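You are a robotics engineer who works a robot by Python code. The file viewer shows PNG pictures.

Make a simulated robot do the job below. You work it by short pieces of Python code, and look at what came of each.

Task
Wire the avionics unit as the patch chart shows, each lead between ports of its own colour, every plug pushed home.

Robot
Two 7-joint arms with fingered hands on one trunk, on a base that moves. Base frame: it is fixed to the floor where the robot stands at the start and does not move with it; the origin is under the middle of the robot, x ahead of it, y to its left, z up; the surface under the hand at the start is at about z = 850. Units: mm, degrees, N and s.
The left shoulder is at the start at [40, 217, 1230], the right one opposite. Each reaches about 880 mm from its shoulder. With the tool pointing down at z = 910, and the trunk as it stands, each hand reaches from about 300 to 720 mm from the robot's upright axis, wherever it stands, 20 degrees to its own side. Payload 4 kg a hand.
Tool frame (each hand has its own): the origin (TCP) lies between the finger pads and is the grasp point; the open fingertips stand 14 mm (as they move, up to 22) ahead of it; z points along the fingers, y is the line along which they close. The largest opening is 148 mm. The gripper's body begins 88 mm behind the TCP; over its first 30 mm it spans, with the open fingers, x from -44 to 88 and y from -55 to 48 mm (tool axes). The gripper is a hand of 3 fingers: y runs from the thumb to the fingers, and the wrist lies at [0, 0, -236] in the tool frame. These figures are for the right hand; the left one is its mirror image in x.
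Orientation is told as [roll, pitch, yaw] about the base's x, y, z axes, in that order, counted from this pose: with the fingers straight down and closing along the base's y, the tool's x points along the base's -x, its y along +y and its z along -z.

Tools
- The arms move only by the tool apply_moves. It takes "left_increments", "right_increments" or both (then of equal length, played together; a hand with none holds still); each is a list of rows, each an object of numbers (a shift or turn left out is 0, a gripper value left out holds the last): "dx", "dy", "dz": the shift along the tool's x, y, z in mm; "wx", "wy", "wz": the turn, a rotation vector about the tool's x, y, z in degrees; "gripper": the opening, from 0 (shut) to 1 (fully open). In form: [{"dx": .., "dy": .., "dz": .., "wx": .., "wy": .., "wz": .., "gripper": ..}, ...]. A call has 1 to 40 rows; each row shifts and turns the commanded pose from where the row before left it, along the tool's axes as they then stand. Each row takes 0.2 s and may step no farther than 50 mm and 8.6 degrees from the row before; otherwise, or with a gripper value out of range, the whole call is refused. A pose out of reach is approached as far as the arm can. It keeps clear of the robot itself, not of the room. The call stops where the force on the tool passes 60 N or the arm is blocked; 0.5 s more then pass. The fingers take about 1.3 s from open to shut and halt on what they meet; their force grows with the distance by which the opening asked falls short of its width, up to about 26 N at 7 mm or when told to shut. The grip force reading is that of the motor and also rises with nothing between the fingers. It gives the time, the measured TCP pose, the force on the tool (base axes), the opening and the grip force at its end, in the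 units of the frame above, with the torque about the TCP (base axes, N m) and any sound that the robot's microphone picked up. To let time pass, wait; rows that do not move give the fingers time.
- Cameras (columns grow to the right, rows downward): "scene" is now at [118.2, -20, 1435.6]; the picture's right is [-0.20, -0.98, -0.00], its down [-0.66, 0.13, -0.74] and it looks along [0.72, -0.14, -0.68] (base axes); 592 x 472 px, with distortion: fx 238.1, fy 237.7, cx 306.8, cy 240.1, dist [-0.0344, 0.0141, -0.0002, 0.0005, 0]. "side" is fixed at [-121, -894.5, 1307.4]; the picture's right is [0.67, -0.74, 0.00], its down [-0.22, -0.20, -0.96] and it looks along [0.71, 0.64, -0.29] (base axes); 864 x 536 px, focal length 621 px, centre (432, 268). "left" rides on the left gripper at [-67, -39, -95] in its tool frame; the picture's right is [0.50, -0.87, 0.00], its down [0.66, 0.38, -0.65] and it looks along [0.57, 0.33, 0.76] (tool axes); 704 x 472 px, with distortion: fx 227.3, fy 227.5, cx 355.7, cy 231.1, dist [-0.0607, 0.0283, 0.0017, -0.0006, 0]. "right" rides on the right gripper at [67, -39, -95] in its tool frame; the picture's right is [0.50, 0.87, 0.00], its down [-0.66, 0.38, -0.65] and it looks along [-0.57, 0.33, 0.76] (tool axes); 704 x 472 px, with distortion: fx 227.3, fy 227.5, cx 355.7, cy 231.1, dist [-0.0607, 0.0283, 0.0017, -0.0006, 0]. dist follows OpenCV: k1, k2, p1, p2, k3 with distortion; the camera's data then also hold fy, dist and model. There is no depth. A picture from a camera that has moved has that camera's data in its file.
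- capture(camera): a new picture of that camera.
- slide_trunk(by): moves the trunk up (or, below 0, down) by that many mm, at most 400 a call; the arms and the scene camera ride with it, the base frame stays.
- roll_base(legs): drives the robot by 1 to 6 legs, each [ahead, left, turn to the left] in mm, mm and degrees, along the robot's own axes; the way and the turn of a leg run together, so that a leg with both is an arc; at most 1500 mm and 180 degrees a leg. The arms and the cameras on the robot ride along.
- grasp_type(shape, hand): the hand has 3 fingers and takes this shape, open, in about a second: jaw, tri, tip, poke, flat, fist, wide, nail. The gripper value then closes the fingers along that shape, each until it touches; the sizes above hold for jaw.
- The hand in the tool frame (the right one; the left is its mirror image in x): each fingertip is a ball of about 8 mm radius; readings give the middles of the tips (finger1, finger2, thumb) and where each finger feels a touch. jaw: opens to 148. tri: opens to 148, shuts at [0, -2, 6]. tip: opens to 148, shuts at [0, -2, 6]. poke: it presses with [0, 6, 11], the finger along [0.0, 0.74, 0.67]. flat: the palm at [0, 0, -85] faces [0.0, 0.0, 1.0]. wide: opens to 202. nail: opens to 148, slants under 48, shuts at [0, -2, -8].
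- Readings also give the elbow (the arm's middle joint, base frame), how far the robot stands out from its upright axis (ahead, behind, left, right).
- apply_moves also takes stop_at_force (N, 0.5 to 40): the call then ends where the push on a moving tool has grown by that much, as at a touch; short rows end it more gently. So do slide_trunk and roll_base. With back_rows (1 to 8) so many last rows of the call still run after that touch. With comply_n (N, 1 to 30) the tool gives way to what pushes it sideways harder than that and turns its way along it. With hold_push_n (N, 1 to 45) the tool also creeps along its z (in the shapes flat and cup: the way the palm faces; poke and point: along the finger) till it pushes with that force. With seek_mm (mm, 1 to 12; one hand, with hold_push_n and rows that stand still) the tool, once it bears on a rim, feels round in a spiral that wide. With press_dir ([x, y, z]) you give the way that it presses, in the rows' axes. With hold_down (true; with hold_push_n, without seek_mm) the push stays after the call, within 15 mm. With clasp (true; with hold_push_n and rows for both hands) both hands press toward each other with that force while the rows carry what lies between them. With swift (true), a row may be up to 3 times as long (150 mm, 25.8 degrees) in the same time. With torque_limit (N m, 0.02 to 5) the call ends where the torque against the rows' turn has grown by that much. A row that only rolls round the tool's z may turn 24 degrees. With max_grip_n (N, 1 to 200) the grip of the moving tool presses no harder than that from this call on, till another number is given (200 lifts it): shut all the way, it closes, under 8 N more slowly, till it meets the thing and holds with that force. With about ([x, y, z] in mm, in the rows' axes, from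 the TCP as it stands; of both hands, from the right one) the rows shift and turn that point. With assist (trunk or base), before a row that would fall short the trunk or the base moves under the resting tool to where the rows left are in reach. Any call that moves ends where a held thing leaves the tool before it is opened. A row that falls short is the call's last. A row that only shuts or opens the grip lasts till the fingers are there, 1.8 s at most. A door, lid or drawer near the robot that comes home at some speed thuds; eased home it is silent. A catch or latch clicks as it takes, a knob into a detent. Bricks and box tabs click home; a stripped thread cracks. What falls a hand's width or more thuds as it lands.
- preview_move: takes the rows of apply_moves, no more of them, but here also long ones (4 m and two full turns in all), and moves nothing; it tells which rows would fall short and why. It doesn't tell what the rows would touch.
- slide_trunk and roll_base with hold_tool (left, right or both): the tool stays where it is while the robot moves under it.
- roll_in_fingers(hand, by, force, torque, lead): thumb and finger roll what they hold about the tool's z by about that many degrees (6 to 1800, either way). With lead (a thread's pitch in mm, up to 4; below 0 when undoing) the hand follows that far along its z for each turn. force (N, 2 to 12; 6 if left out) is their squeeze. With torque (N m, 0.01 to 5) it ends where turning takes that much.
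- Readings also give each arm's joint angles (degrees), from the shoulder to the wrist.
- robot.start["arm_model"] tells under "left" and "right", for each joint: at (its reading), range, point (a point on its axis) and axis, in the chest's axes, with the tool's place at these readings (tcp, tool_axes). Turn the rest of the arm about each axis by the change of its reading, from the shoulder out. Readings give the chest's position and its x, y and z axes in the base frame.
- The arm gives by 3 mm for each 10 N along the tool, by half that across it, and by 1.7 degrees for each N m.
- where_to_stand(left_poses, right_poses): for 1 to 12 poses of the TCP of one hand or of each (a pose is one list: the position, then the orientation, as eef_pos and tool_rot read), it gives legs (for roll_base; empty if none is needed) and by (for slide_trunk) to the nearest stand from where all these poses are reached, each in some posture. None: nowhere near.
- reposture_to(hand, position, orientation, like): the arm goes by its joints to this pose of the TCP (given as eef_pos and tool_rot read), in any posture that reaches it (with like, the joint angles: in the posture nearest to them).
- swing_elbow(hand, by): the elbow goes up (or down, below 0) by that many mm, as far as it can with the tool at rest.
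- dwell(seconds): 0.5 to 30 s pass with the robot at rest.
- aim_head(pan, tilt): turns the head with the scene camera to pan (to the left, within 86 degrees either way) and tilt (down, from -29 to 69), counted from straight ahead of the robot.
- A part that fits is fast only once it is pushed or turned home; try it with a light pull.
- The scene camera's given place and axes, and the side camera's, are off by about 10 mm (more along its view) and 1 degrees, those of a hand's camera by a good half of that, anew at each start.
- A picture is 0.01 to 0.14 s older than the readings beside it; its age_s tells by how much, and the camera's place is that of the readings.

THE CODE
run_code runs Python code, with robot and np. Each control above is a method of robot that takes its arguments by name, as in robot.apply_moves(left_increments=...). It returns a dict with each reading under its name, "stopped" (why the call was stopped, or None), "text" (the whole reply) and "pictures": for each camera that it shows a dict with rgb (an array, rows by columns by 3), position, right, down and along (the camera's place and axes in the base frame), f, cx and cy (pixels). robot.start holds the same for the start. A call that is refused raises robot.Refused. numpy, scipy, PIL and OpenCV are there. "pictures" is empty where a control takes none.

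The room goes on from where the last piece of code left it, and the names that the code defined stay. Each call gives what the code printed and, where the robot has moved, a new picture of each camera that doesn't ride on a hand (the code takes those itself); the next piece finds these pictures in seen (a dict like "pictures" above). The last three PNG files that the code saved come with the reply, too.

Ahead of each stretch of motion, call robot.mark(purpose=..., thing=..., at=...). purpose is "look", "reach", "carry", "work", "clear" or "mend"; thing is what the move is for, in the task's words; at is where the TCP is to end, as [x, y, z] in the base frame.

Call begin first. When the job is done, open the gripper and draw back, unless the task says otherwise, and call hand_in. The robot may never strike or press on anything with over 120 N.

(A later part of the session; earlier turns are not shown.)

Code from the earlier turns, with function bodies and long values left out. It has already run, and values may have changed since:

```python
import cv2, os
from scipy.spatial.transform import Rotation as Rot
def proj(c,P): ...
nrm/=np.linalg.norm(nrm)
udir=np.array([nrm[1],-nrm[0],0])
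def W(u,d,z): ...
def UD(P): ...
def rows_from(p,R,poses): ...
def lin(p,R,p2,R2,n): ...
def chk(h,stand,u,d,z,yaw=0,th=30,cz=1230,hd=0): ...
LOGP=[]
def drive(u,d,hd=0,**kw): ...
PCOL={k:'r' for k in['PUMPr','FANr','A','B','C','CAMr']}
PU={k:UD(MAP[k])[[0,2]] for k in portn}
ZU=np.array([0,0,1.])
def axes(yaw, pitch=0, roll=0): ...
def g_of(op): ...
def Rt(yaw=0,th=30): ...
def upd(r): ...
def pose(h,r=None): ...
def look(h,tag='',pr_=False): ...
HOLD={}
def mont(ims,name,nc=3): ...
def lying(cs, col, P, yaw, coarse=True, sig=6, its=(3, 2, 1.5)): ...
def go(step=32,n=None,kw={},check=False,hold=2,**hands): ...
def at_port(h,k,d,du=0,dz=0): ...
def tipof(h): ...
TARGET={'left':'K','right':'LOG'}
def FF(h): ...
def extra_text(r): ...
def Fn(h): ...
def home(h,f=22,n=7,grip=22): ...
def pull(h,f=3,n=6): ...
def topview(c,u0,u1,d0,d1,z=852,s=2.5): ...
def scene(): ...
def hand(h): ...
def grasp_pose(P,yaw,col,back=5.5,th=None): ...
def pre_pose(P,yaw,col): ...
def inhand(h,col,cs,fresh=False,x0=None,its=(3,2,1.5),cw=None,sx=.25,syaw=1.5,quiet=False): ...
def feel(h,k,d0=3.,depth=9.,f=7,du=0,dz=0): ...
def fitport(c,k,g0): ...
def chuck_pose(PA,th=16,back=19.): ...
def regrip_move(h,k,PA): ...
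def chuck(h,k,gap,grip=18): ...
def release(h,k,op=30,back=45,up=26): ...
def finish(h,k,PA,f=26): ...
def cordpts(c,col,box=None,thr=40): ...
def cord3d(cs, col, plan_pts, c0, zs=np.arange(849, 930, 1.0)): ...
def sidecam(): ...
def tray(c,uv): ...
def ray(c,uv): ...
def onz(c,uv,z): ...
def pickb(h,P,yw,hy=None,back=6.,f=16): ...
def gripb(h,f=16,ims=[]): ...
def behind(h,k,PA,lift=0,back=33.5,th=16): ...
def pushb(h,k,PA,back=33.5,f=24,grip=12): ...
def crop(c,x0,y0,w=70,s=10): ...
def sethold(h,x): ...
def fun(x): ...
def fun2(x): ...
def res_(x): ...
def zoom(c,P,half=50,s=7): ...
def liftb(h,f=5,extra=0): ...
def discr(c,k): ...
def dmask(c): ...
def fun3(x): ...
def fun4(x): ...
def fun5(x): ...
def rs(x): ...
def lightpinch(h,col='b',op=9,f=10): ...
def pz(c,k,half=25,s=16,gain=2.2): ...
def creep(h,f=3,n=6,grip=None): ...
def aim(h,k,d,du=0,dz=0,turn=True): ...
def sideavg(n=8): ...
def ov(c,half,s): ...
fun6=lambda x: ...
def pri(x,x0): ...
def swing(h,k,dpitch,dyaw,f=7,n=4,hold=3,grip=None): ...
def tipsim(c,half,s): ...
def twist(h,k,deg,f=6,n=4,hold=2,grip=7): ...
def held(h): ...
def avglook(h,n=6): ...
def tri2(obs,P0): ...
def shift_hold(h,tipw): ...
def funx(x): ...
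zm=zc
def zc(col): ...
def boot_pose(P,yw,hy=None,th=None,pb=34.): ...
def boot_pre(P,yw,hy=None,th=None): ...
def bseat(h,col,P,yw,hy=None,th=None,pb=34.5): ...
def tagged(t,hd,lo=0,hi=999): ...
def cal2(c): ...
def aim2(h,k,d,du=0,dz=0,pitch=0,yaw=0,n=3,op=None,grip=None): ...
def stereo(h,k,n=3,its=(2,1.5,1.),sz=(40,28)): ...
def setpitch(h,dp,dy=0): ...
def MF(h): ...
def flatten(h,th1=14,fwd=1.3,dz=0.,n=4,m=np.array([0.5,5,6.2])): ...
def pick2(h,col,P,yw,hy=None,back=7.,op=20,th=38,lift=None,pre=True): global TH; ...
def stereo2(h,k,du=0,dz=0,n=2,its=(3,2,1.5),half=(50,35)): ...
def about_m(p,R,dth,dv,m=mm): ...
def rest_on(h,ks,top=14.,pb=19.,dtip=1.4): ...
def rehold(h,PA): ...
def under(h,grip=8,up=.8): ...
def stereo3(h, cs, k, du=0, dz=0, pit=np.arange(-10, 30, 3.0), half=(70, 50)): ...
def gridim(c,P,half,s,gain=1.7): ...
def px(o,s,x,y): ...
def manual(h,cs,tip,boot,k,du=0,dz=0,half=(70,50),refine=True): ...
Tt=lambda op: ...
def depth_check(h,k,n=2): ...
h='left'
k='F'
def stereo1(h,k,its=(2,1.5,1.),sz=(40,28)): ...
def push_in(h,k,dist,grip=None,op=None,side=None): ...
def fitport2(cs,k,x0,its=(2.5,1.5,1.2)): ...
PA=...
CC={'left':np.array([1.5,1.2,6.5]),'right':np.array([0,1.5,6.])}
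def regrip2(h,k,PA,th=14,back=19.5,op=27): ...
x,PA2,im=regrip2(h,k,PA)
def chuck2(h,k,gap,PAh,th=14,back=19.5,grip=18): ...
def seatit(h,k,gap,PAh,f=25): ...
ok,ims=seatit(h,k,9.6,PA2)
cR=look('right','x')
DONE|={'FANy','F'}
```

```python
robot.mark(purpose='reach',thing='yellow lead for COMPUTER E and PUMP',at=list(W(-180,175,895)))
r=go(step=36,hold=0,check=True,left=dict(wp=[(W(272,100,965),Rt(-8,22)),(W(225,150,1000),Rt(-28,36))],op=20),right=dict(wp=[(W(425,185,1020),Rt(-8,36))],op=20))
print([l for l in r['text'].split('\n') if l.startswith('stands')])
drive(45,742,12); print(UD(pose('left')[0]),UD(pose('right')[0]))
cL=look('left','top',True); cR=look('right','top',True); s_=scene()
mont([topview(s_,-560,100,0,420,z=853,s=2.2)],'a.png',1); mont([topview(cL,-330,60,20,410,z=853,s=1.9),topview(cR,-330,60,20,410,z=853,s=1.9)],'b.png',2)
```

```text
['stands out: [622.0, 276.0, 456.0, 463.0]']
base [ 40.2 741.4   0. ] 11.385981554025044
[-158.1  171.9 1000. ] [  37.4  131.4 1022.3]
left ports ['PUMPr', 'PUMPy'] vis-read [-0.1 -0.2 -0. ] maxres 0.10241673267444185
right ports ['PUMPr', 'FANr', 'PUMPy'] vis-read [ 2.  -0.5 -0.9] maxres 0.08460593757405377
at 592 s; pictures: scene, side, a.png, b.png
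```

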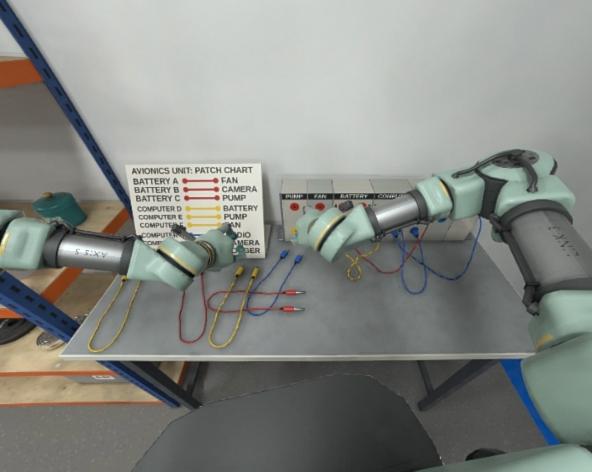

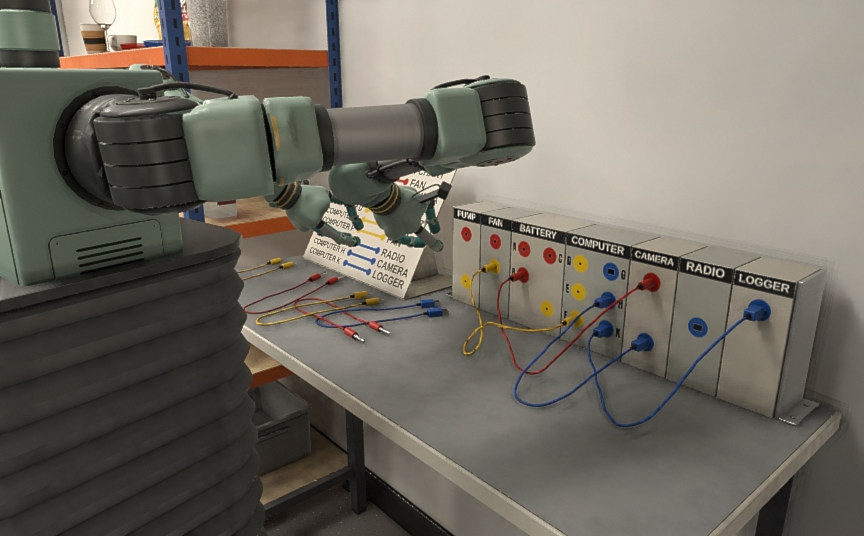

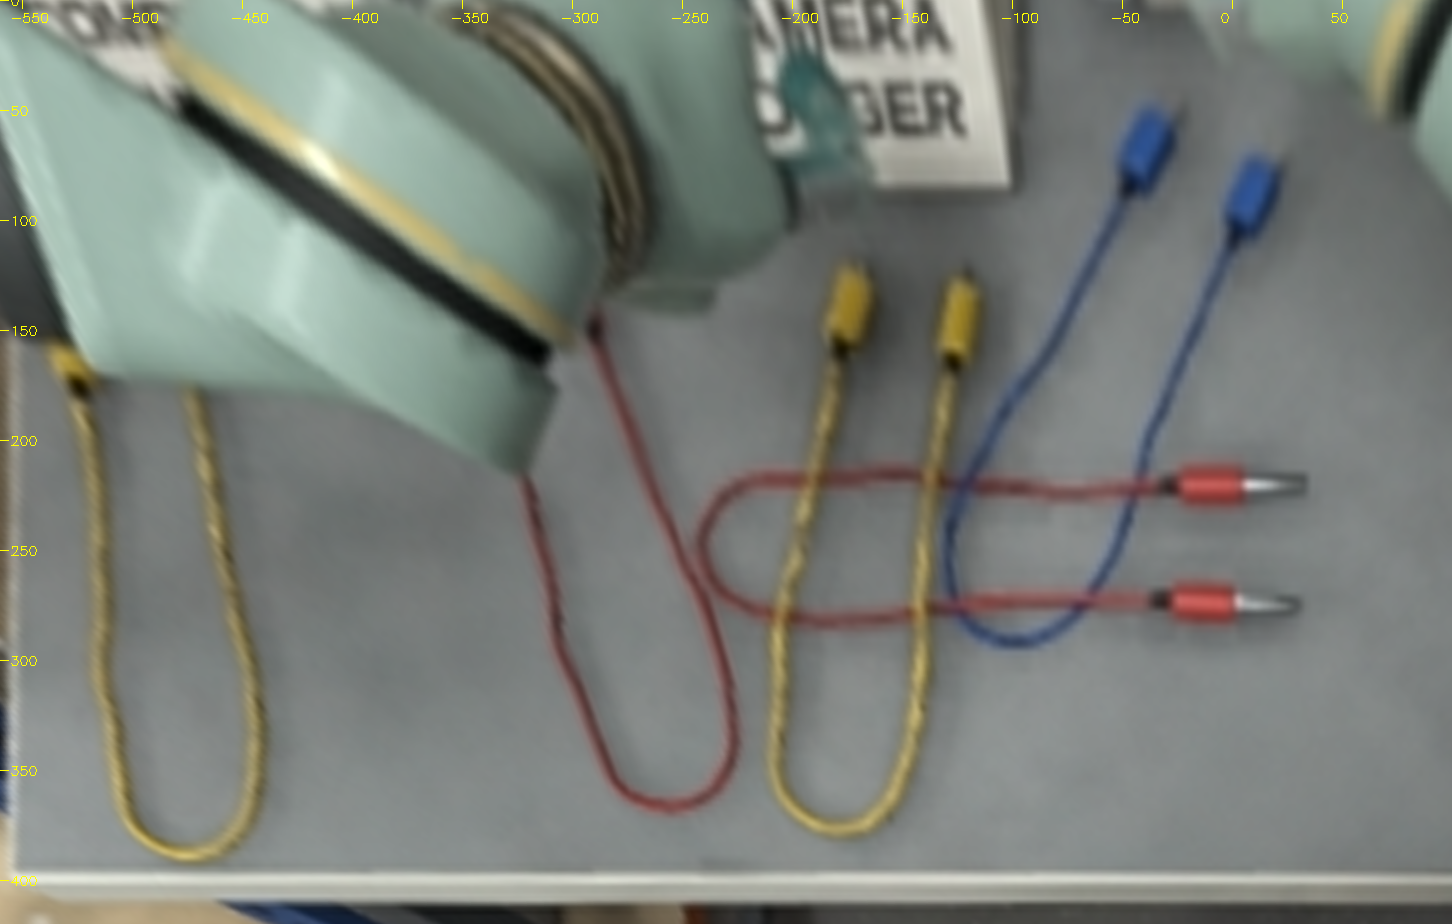

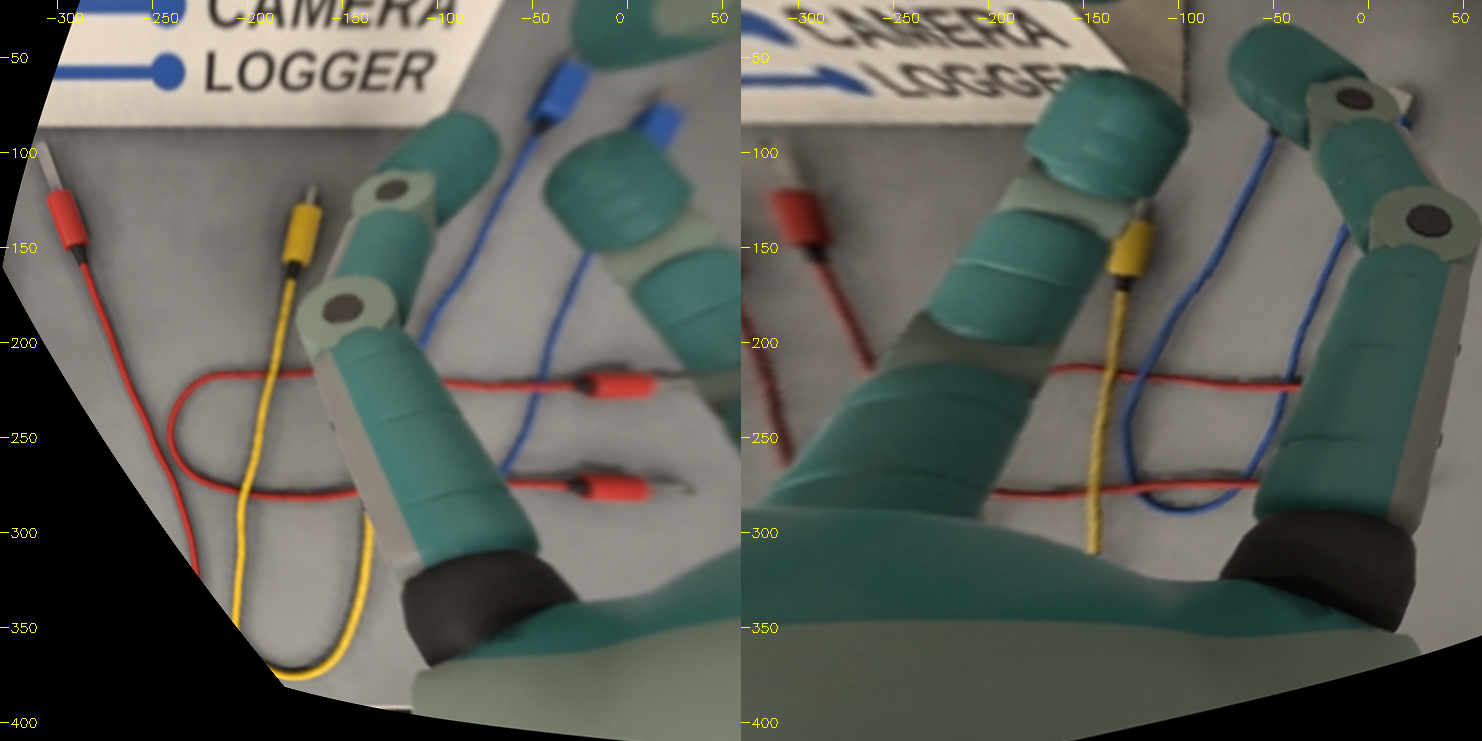

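```python
Pa,ya,_=lying([cL],'y',W(-173,143,856),-8); Pb,yb,_=lying([cR],'y',W(-124,149,856),-6)
TH=38; p,R=pre_pose(Pa,ya,'y'); p=p+axes(ya)[:,0]*8+ZU*4
robot.mark(purpose='reach',thing='left plug of the yellow lead',at=list(grasp_pose(Pa,ya,'y',6)[0]))
r=go(step=36,check=True,left=dict(wp=[(p,R)]),right=dict(wp=[(W(10,185,975),Rt(0,38))]))
c=look('left','pre',True); Pa,ya,ims=lying([c],'y',Pa,ya,coarse=False)
ok,ims2=pick2('left','y',Pa,ya,None,back=6.5); print(ok); mont(ims+ims2,'a.png')
```

```text
lying y [-172.   144.5  855.5] -13.0 n [174]
lying y [-122.1  150.   855.5] -10.8 n [103]
left ports ['PUMPr', 'FANr', 'A', 'C', 'PUMPy', 'BATy'] vis-read [ 0.3 -0.6  0.6] maxres 0.49392260918330066
lying y [-173.3  145.1  855.5] -12.6 n [98]
lying y [-172.7  145.2  855.5] -12.0 n [132]
seat: plug from pinch [ 5.9 -0.7 -3.7] z 1.6 touch [[-19.1, 15.1, 11.0], [18.0, 15.1, 10.1], None] F [-1.2, 0.6, 2.2]
 tips [[-14.9, 6.9, 5.3], [14.9, 7.7, 4.4], [0.1, -17.8, 6.1]] touch [[-17.9, 13.7, 10.1], [17.3, 13.5, 10.7], None] gf 0.1 F [-1.6, 2.3, 11.7] 
 tips [[-12.8, 3.0, 4.4], [13.3, 2.1, 4.1], [-0.2, -12.9, 4.7]] touch [[-12.0, 7.1, 8.2], [12.8, 7.3, 6.6], [0.0, -6.8, 8.8]] gf 3.1 F [-2.5, 0.1, 5.7] 
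STOPPED: stopped in row 4 (left hand): the held thing left the tool; the commanded pose is now the measured one
 tips [[-13.3, 6.0, 5.4], [13.0, 6.1, 3.9], [0.0, -14.1, 5.1]] touch [[-7.4, 7.0, 5.5], [6.2, 6.1, 6.4], None] gf 2.1 F [0.0, -0.3, -0.7] 
left in tool [ 1.7 -1.4 22.9 -2.  -5.4 -0. ] n [95] | tip udz [-163.2  118.6  853.9] ypr [-14.6  -5.4  -0.3]
 tips from plug front (along, side, up) [-19.5   1.2   3.5] thumb [-8.3  1.5 20.3] gap 26.3
True
at 601 s; pictures: scene, side, a.png
```

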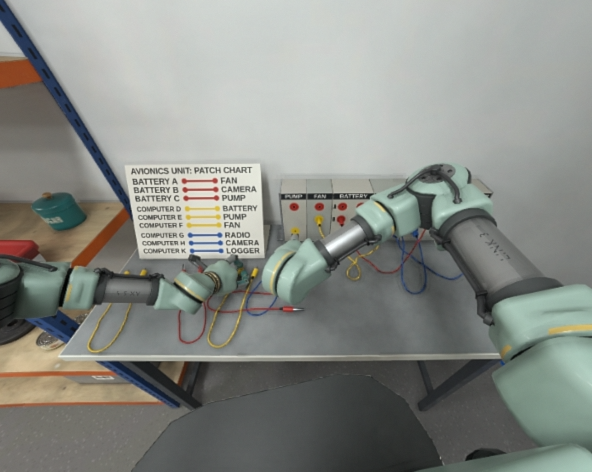

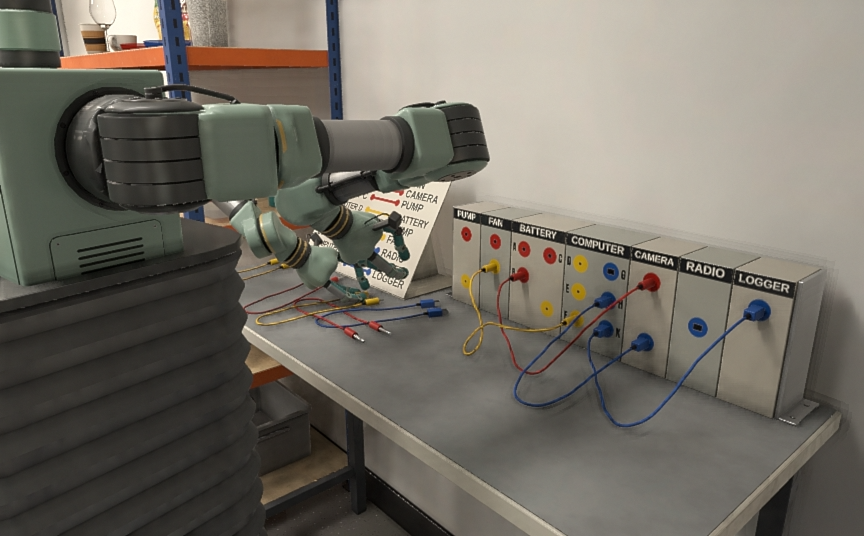

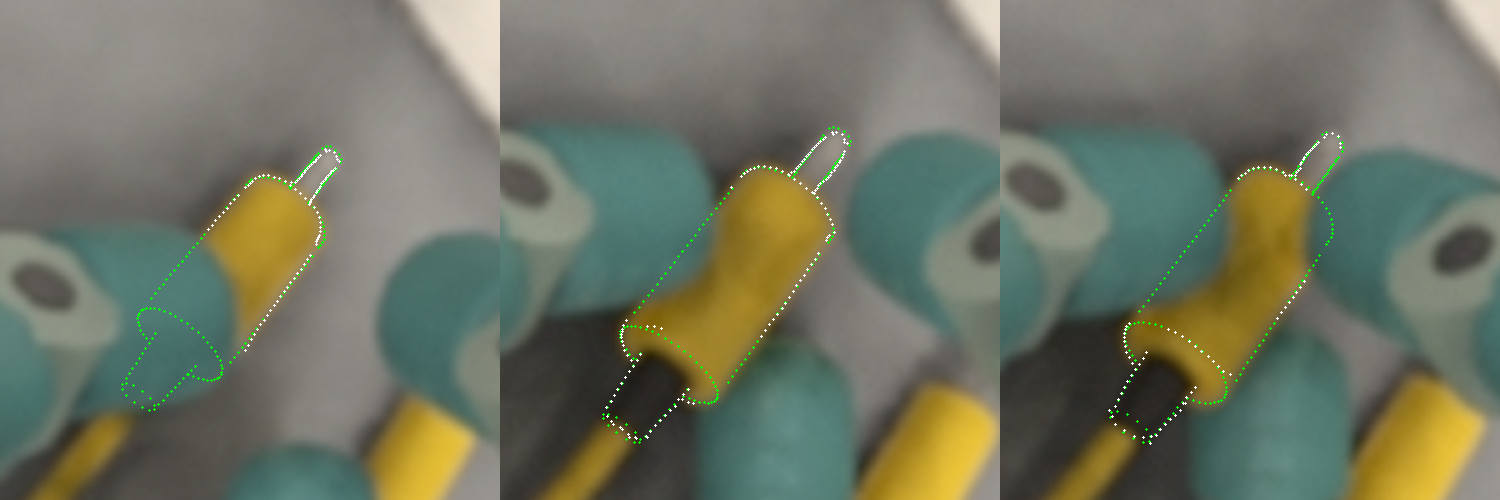

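```python
p,R=pre_pose(Pb,yb,'y'); p=p+axes(yb)[:,0]*8+ZU*4; p0,R0=pose('left')
robot.mark(purpose='reach',thing='right plug of the yellow lead',at=list(grasp_pose(Pb,yb,'y',6)[0]))
r=go(step=30,check=True,left=dict(wp=[(p0+ZU*28-udir*6,R0),(W(-245,168,935),Rt(-14,38)),(W(-290,178,945),Rt(-14,38))]),right=dict(wp=[(W(-45,180,950),Rt(-5,38)),(p+ZU*16+udir*10,R),(p,R)])); hand('left'); print(UD(pose('left')[0]),UD(pose('right')[0]))
c=look('right','pre',True); Pb,yb,ims=lying([c],'y',Pb,yb)
mont(ims+[c['rgb']],'a.png',2)
```

```text
tips [[-13.1, 5.8, 6.3], [13.0, 6.1, 3.9], [0.0, -14.1, 5.1]] touch [[-6.9, 7.3, 6.3], [7.0, 7.3, 5.0], None] gf 2.3 F [0.9, 0.6, -0.6] 
[-289.5  177.   944.2] [-125.3  172.9  888.1]
right ports [] vis-read [ 0.2 -0.2  0.3] maxres None
lying y [-122.5  151.   855.5] -10.8 n [112]
at 607 s; pictures: scene, side, a.png
```

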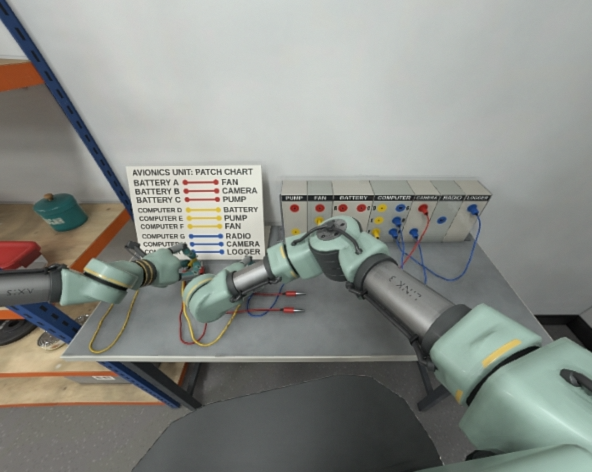

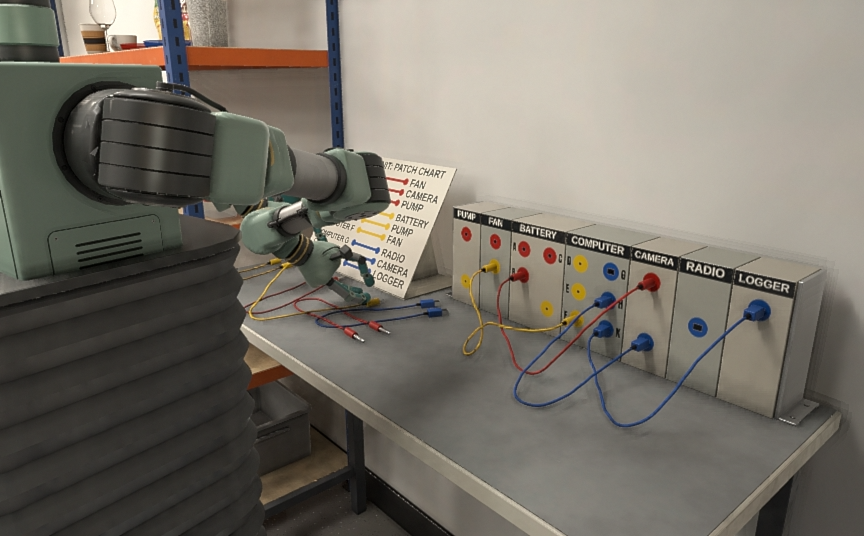

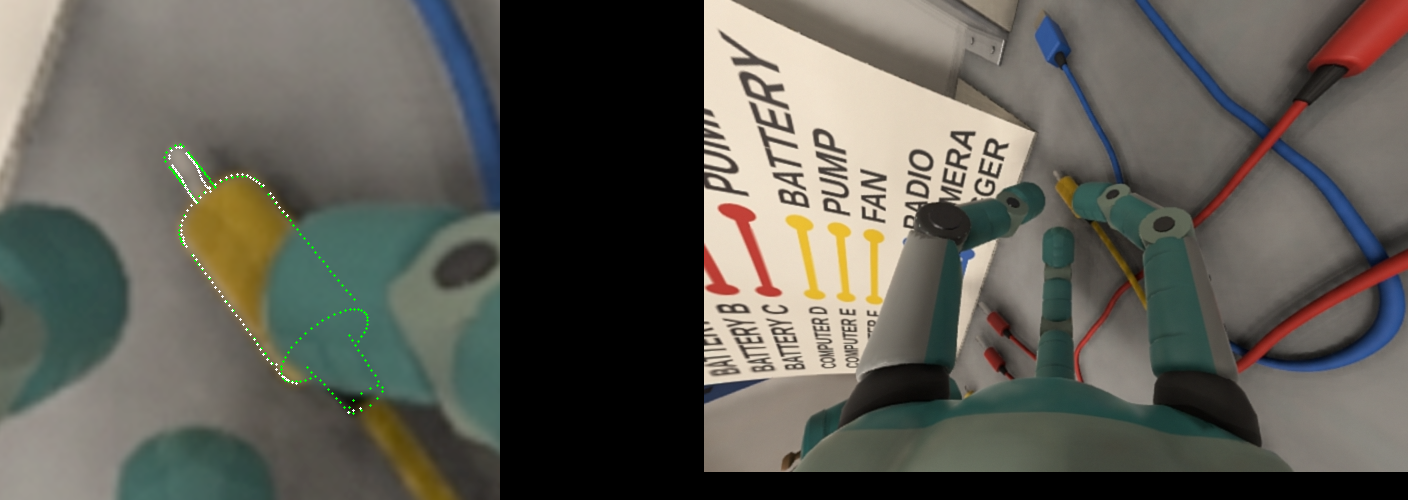

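```python
ok,ims=pick2('right','y',Pb,yb,None,back=6.5); print(ok); hand('left'); cL=look('left','x'); cR=look('right','x'); sd_=sidecam()
mont(ims+[cv2.resize(sd_['rgb'][250:370,230:450],None,fx=3.2,fy=3.2,interpolation=cv2.INTER_CUBIC),cL['rgb']],'a.png',2)
```

```text
lying y [-123.7  151.2  855.5] -14.4 n [138]
seat: plug from pinch [ 5.4  0.5 -2.8] z 0.7 touch [None, [-18.2, 16.0, 10.8], None] F [-0.1, -0.8, 0.9]
 tips [[15.0, 7.7, 6.4], [-15.8, 7.1, 5.5], [-0.1, -18.1, 6.0]] touch [[17.6, 12.9, 11.8], [-18.2, 14.7, 10.8], None] gf 0.1 F [-2.7, -0.5, 11.7] 
 tips [[13.2, 3.4, 5.5], [-13.1, 3.8, 4.4], [-0.1, -10.6, 5.4]] touch [[6.9, 2.4, 5.7], [-10.7, 6.8, 8.5], [0.0, -5.8, 8.3]] gf 3.1 F [-1.9, -0.1, 7.3] 
 tips [[14.0, 4.9, 5.6], [-13.3, 5.0, 6.1], [-0.4, -9.0, 3.7]] touch [[7.5, 5.2, 5.5], [-5.5, 5.5, 5.3], None] gf 2.5 F [-0.6, -0.5, 0.1] 
right in tool [-0.1 -3.1 23.2 -1.4 -5.   0. ] n [103] | tip udz [-118.   121.3  873.6] ypr [-12.2  -4.9  -0.2]
 tips from plug front (along, side, up) [-18.9  -0.9   2.6] thumb [-13.1  -0.   15.5] gap 27.3
True
 tips [[-13.1, 5.8, 6.3], [13.0, 6.1, 3.9], [0.0, -14.1, 5.1]] touch [[-6.3, 6.8, 6.2], [7.5, 6.5, 5.4], None] gf 1.8 F [0.4, 0.0, 0.4]
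at 623 s; pictures: scene, side, a.png
```

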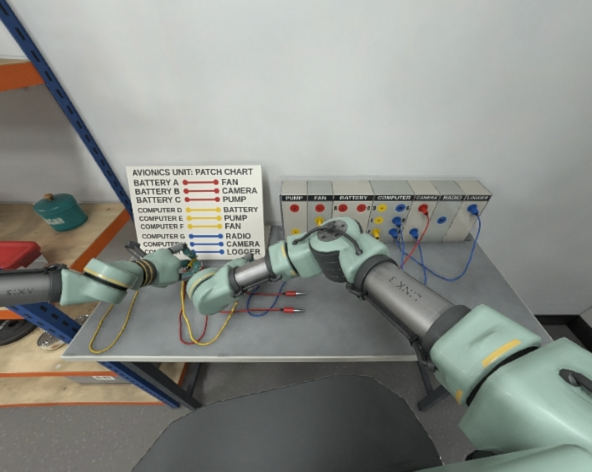

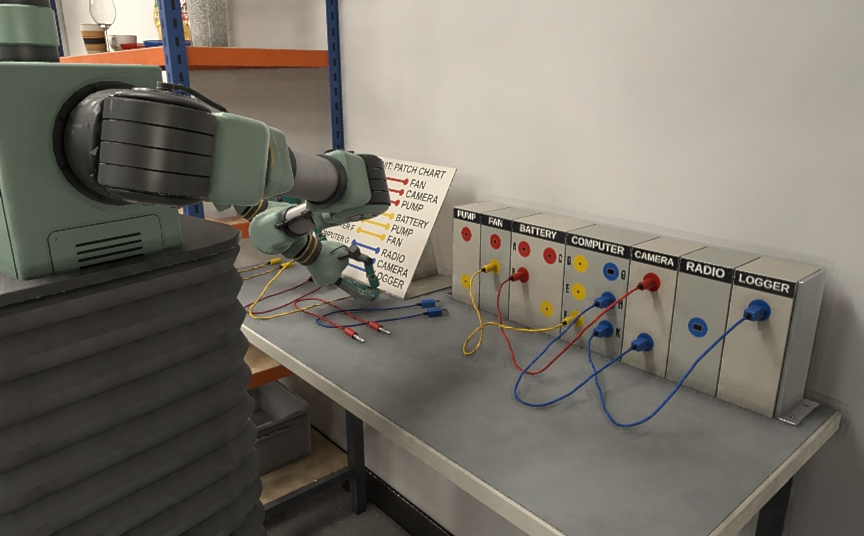

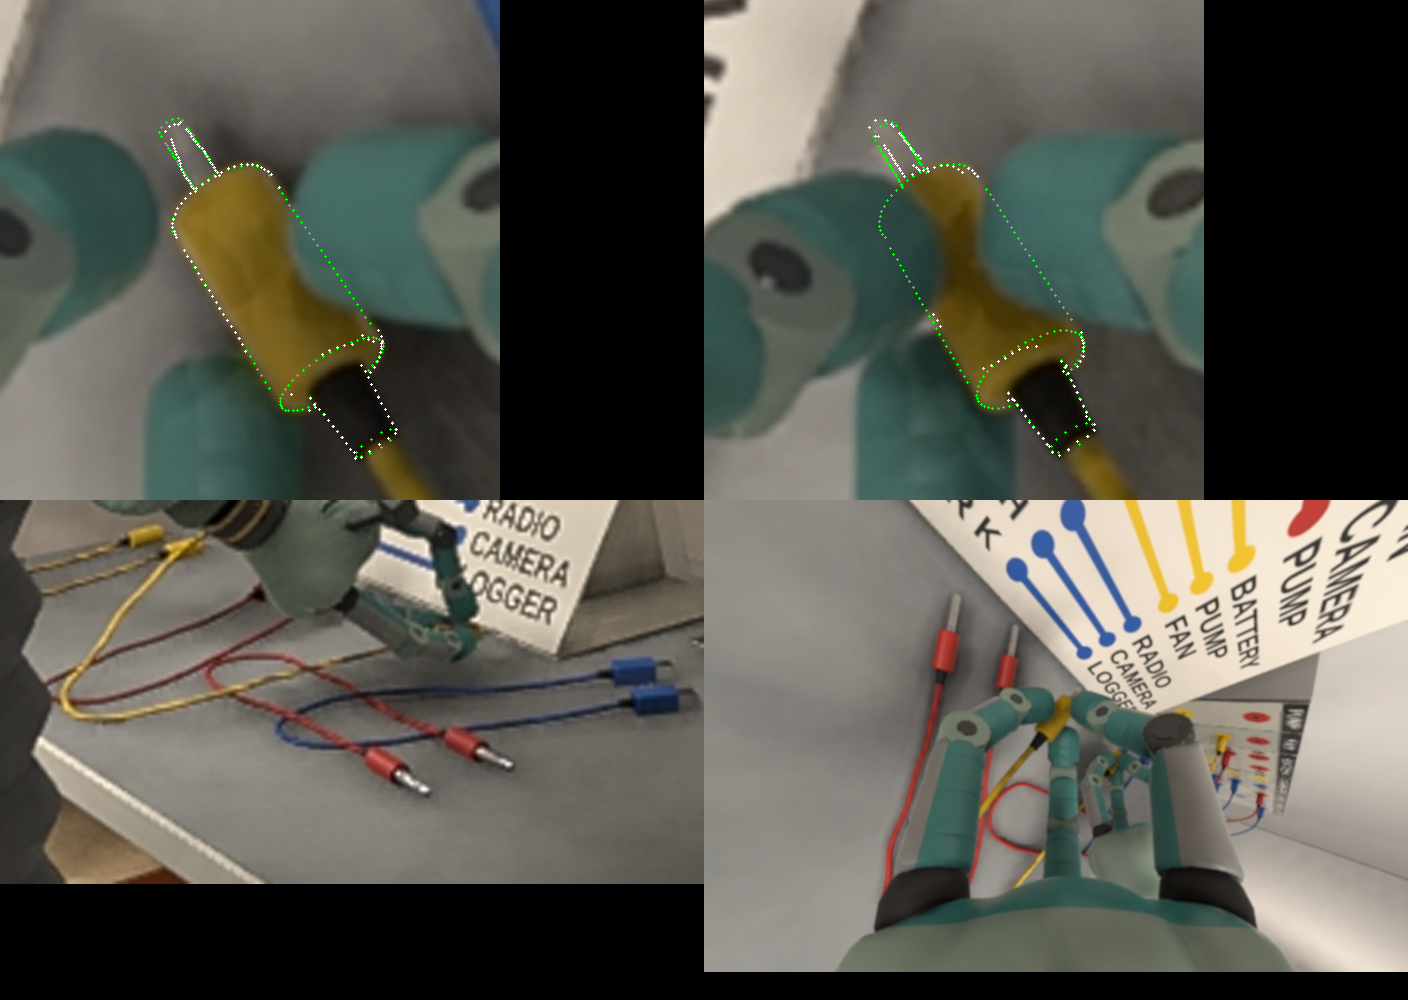

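```python
Qc=W(-137,220,862); pre_=[c_ for c_ in LOGP if c_['tag']=='top']
mont([zm(sd_,Qc,22,15,1.6),zm(cR,Qc,55,6,1.6),zm(cal2(pre_[-1]),W(-135,218,854),30,11,1.6),zm(cL,Qc,33,10,1.6)],'a.png',2)
```

```text
origin 316 282 scale 15
origin 397 258 scale 6
origin 354 294 scale 11
origin 339 275 scale 10
at 623 s; pictures: a.png
```

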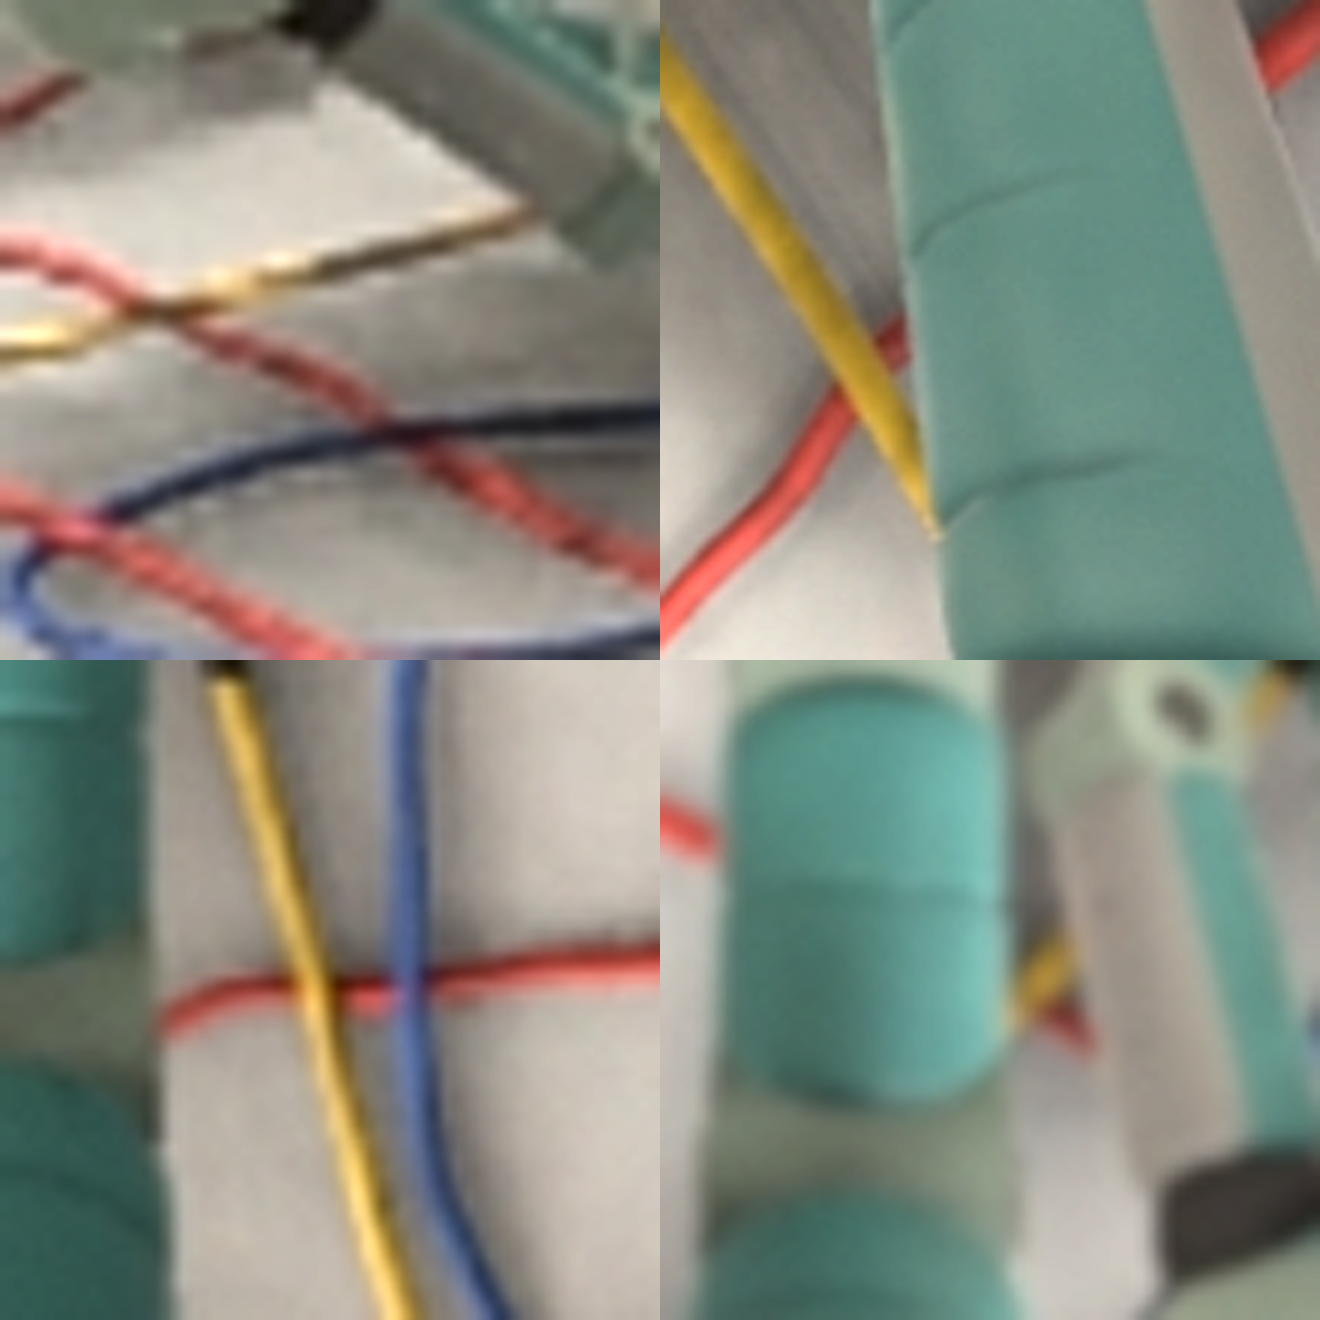

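```python
TARGET.update(left='PUMPy',right='E')
robot.mark(purpose='carry',thing='yellow lead to PUMP and COMPUTER E',at=list(W(277,40,958)))
p0,R0=pose('right')
r=go(step=36,check=True,hold=0,left=dict(wp=[(W(-262,190,1000),Rt(-3,38)),(W(-215,195,1040),Rt(10,38))]),right=dict(wp=[(p0+ZU*60+udir*15-nrm*8,Rt(-5,38)),(W(-30,165,1015),Rt(5,38)),(W(45,150,1048),Rt(10,38))]))
print(held('left'),held('right'),UD(pose('left')[0]),UD(pose('right')[0]))
if not r['stopped']:
    drive(142,737,0); print(held('left'),held('right'),UD(pose('left')[0]),UD(pose('right')[0])); hand('left'); hand('right')
```

```text
True True [-214.6  196.7 1039.9] [  47.6  151.6 1051. ]
base [144.2 734.8   0. ] 0.18598155402504357
True True [  -2.9  152.4 1039.5] [ 262.4  158.8 1049.2]
 tips [[-13.1, 5.8, 6.3], [13.0, 6.1, 3.9], [0.0, -14.1, 5.1]] touch [[-6.5, 6.9, 6.8], [6.7, 6.5, 6.2], None] gf 3.0 F [0.4, -0.5, 0.1] 
 tips [[13.0, 4.9, 5.8], [-13.3, 5.0, 6.1], [-0.4, -9.0, 3.7]] touch [[6.1, 4.6, 5.3], [-7.2, 6.9, 6.1], None] gf 2.5 F [0.0, 0.3, 0.3]
at 630 s; pictures: scene, side
```

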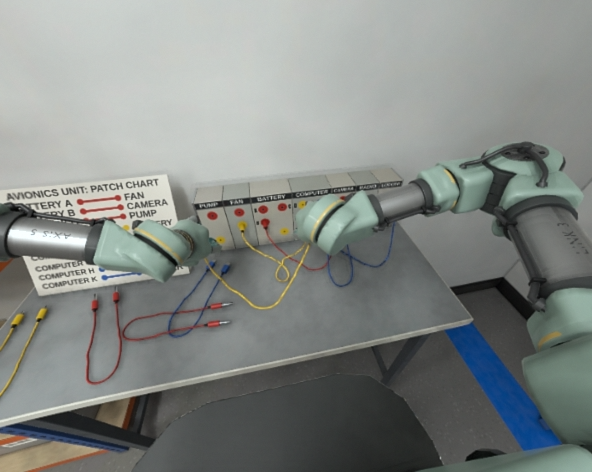

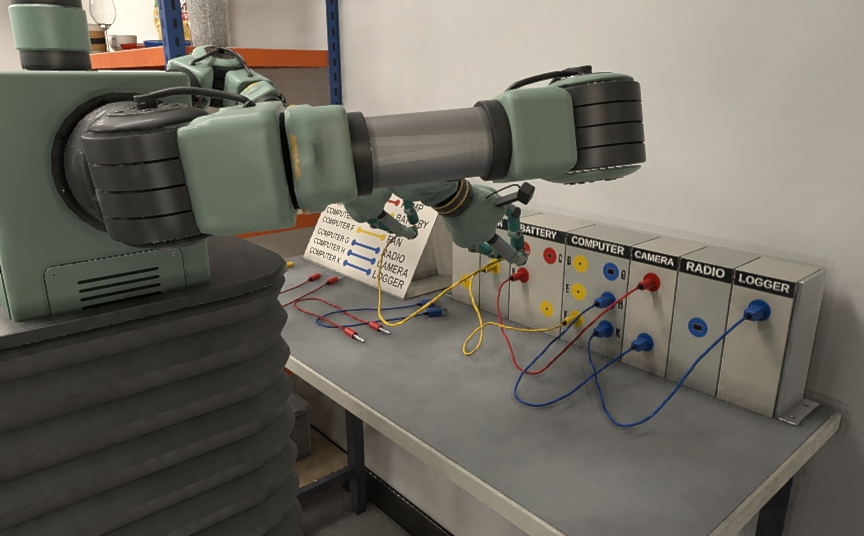

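```python
h='left'; k='PUMPy'; setpitch(h,5); pl,Rl=at_port(h,k,9)
robot.mark(purpose='carry',thing='yellow plug to PUMP',at=list(pl))
r=go(step=32,check=True,left=dict(wp=[(W(0,100,950),Rl),(pl-nrm*18+ZU*5,Rl),(pl,Rl)]),right=dict(wp=[(W(248,135,990),Rt(28,38)),(W(240,105,950),Rt(50,38))])); hand(h); hand('right')
cL=look('left','s'); cR=look('right','s'); inhand(h,'y',[cL]); Q_=tipof(h)-nrm*18
mont([gridim(cL,Q_,50,7,2.2),gridim(cR,Q_,25,14,2.4),cR['rgb']],'a.png',2)
```

```text
tips [[-13.7, 6.3, 6.2], [13.0, 6.1, 3.9], [0.0, -14.1, 5.1]] touch [[-7.4, 7.3, 5.7], [7.1, 6.9, 5.9], None] gf 2.4 F [0.3, -0.1, -0.7] 
 tips [[13.0, 4.9, 5.8], [-13.3, 5.0, 6.1], [-0.4, -9.0, 3.7]] touch [[7.6, 6.0, 7.2], [-6.8, 7.0, 6.1], None] gf 2.8 F [-0.9, 0.3, -0.2] 
left in tool [ 0.8 -3.9 20.9  1.9  5.9  0. ] n [92] | tip udz [ -2.3   7.6 903.2] ypr [3.7 6.  0.1]
origin 311 156 scale 7
origin 229 116 scale 14
at 638 s; pictures: scene, side, a.png
```

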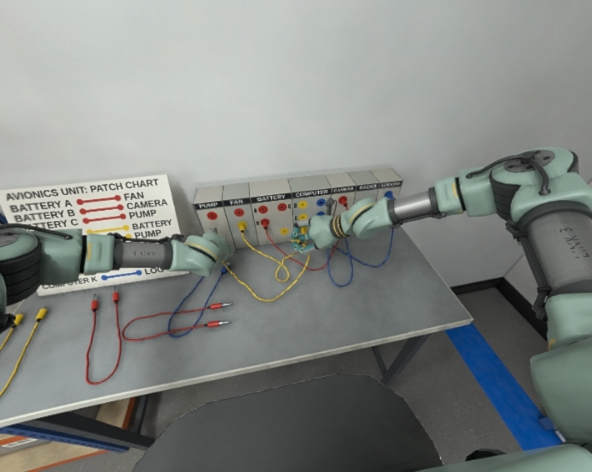

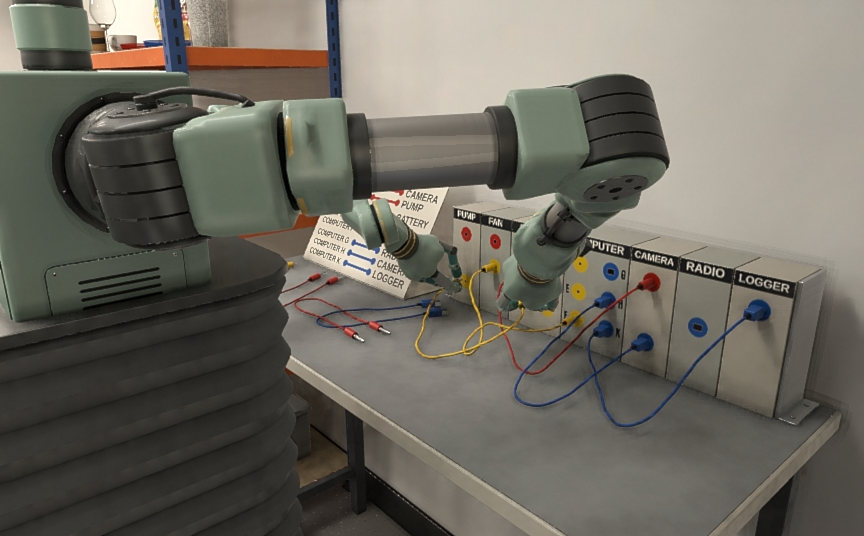

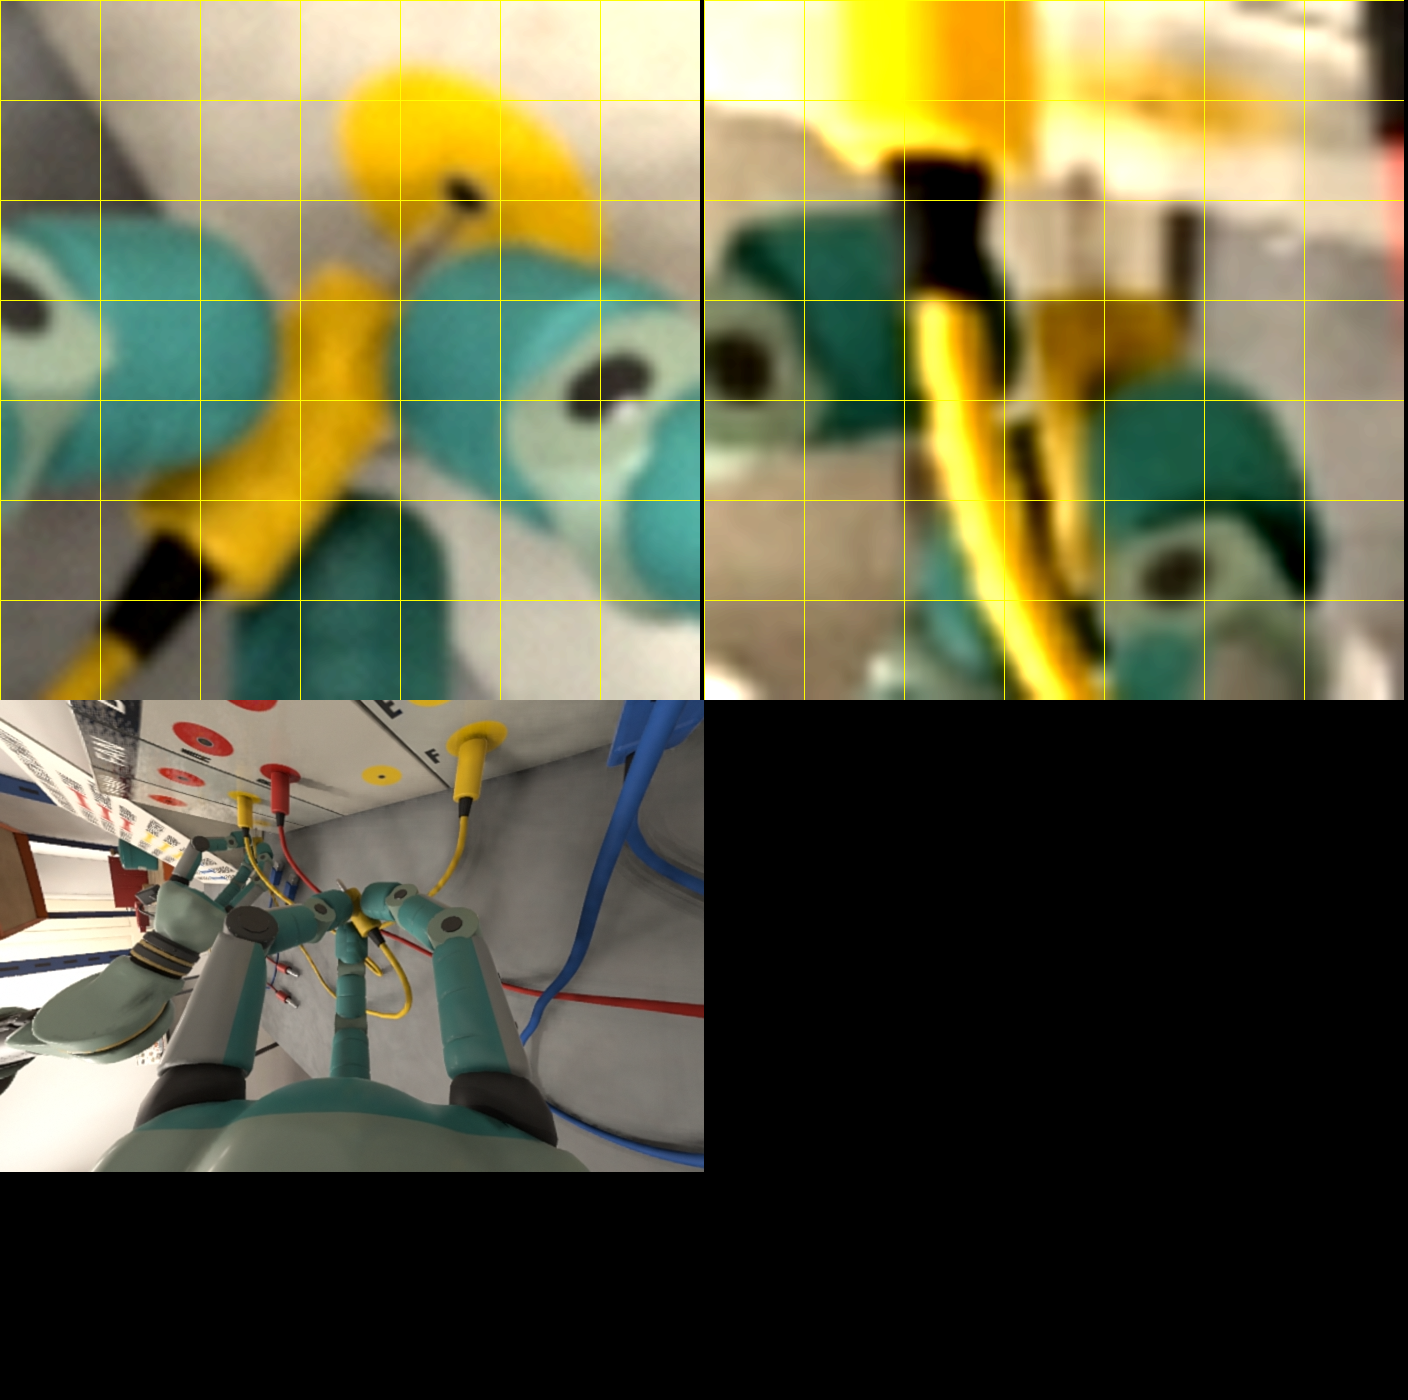

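```python
manual(h,[cL,cR],[px((311,156),7,452,222),px((229,116),14,392,167)],[px((311,156),7,118,650),px((229,116),14,455,700)],k,half=(50,25))
Pk=W(PU[k][0],0,PU[k][1]); print((proj(cR,Pk)[0]-[229,116]+.5)*14,(proj(cL,Pk)[0]-[311,156]+.5)*7,list(cR['ports']))
```

```text
len 51.57941299859338 pitch 4.924326165846755 yaw 4.208338063645436 [-0.1  0.  -0.1 -0.1] [-0.   0.  -0.  -0.1]
left in tool [ 1.4 -3.4 22.   2.2  6.4  0. ] n [79, 124] | tip udz [ -1.7   7.1 902.3] ypr [4.  6.4 0.1]
 tips from plug front (along, side, up) [-18.8   2.5   4.9] thumb [-4.6  1.7 19.4] gap 26.7
 touches [array([-18.8,   9.6,   3.6]), array([-18.9,  -4.9,   3.9])]
tip-target [-1.7  7.1  5. ] F [ 0.  -0.3 -0.3]
[430.1 103.2] [466.6 192.7] ['PUMPr', 'FANr', 'A', 'BATy']
at 638 s; pictures: a.png
```

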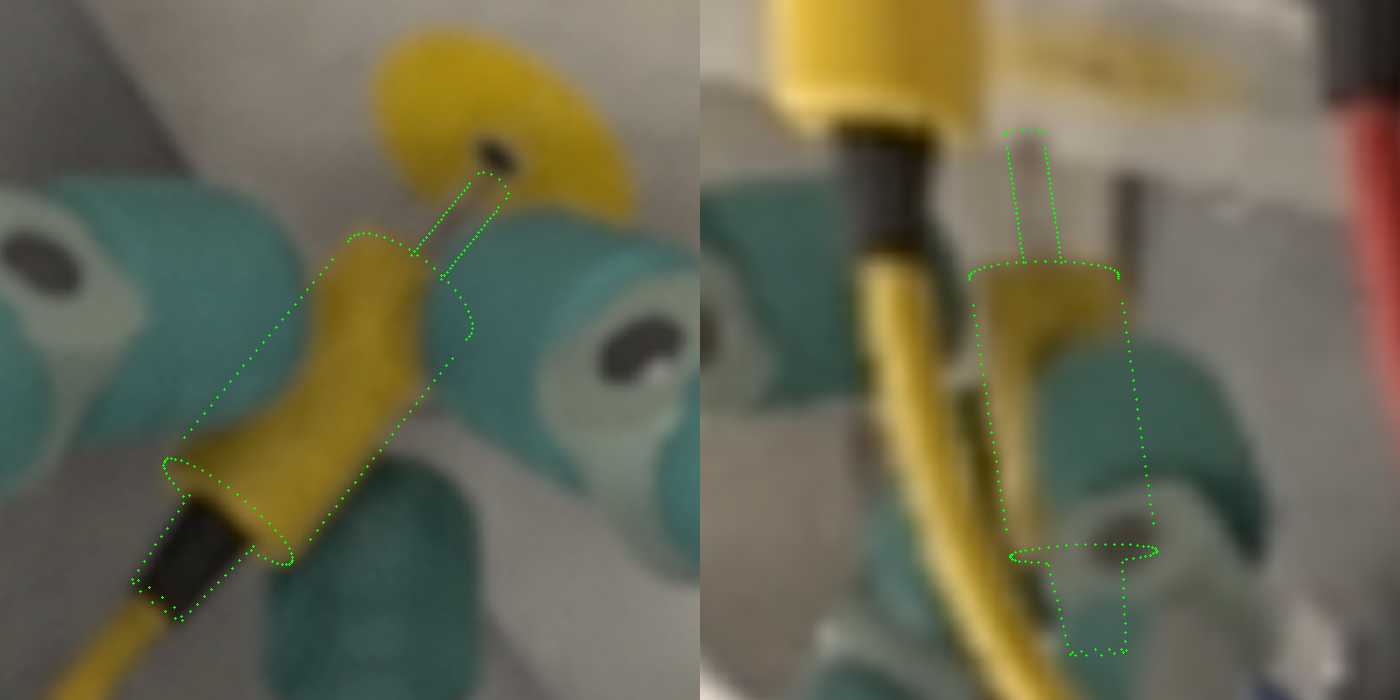

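```python
def ringim(c,k,half=16,s=22,gain=2.5,extra=()):
    Pk=W(PU[k][0],0,PU[k][1]); t=np.linspace(0,2*np.pi,60); mk=[Pk+15*(udir*np.cos(a)+ZU*np.sin(a)) for a in t]+[Pk]+list(extra)
    u0=proj(c,Pk)[0]; x0,y0=int(u0[0]-half),int(u0[1]-half)
    im=cv2.resize(c['rgb'][y0:y0+2*half,x0:x0+2*half],None,fx=s,fy=s,interpolation=cv2.INTER_CUBIC); im=np.clip((im.astype(float)-im.mean())*gain+125,0,255).astype(np.uint8)
    for q in mk: cv2.circle(im,tuple(int(v) for v in np.round((proj(c,q)[0]-[x0,y0]+.5)*s)),2,(0,0,255),-1)
    print('origin',x0,y0,s); return im
mont([ringim(cR,'PUMPy',gain=1.6),ringim(cR,'FANy',20,17,1.6),ringim(cR,'PUMPr',gain=1.6),ringim(cL,'PUMPy',35,10,1.6)],'a.png',2)
```

```text
origin 243 106 22
origin 224 77 17
origin 151 84 22
origin 342 148 10
at 638 s; pictures: a.png
```

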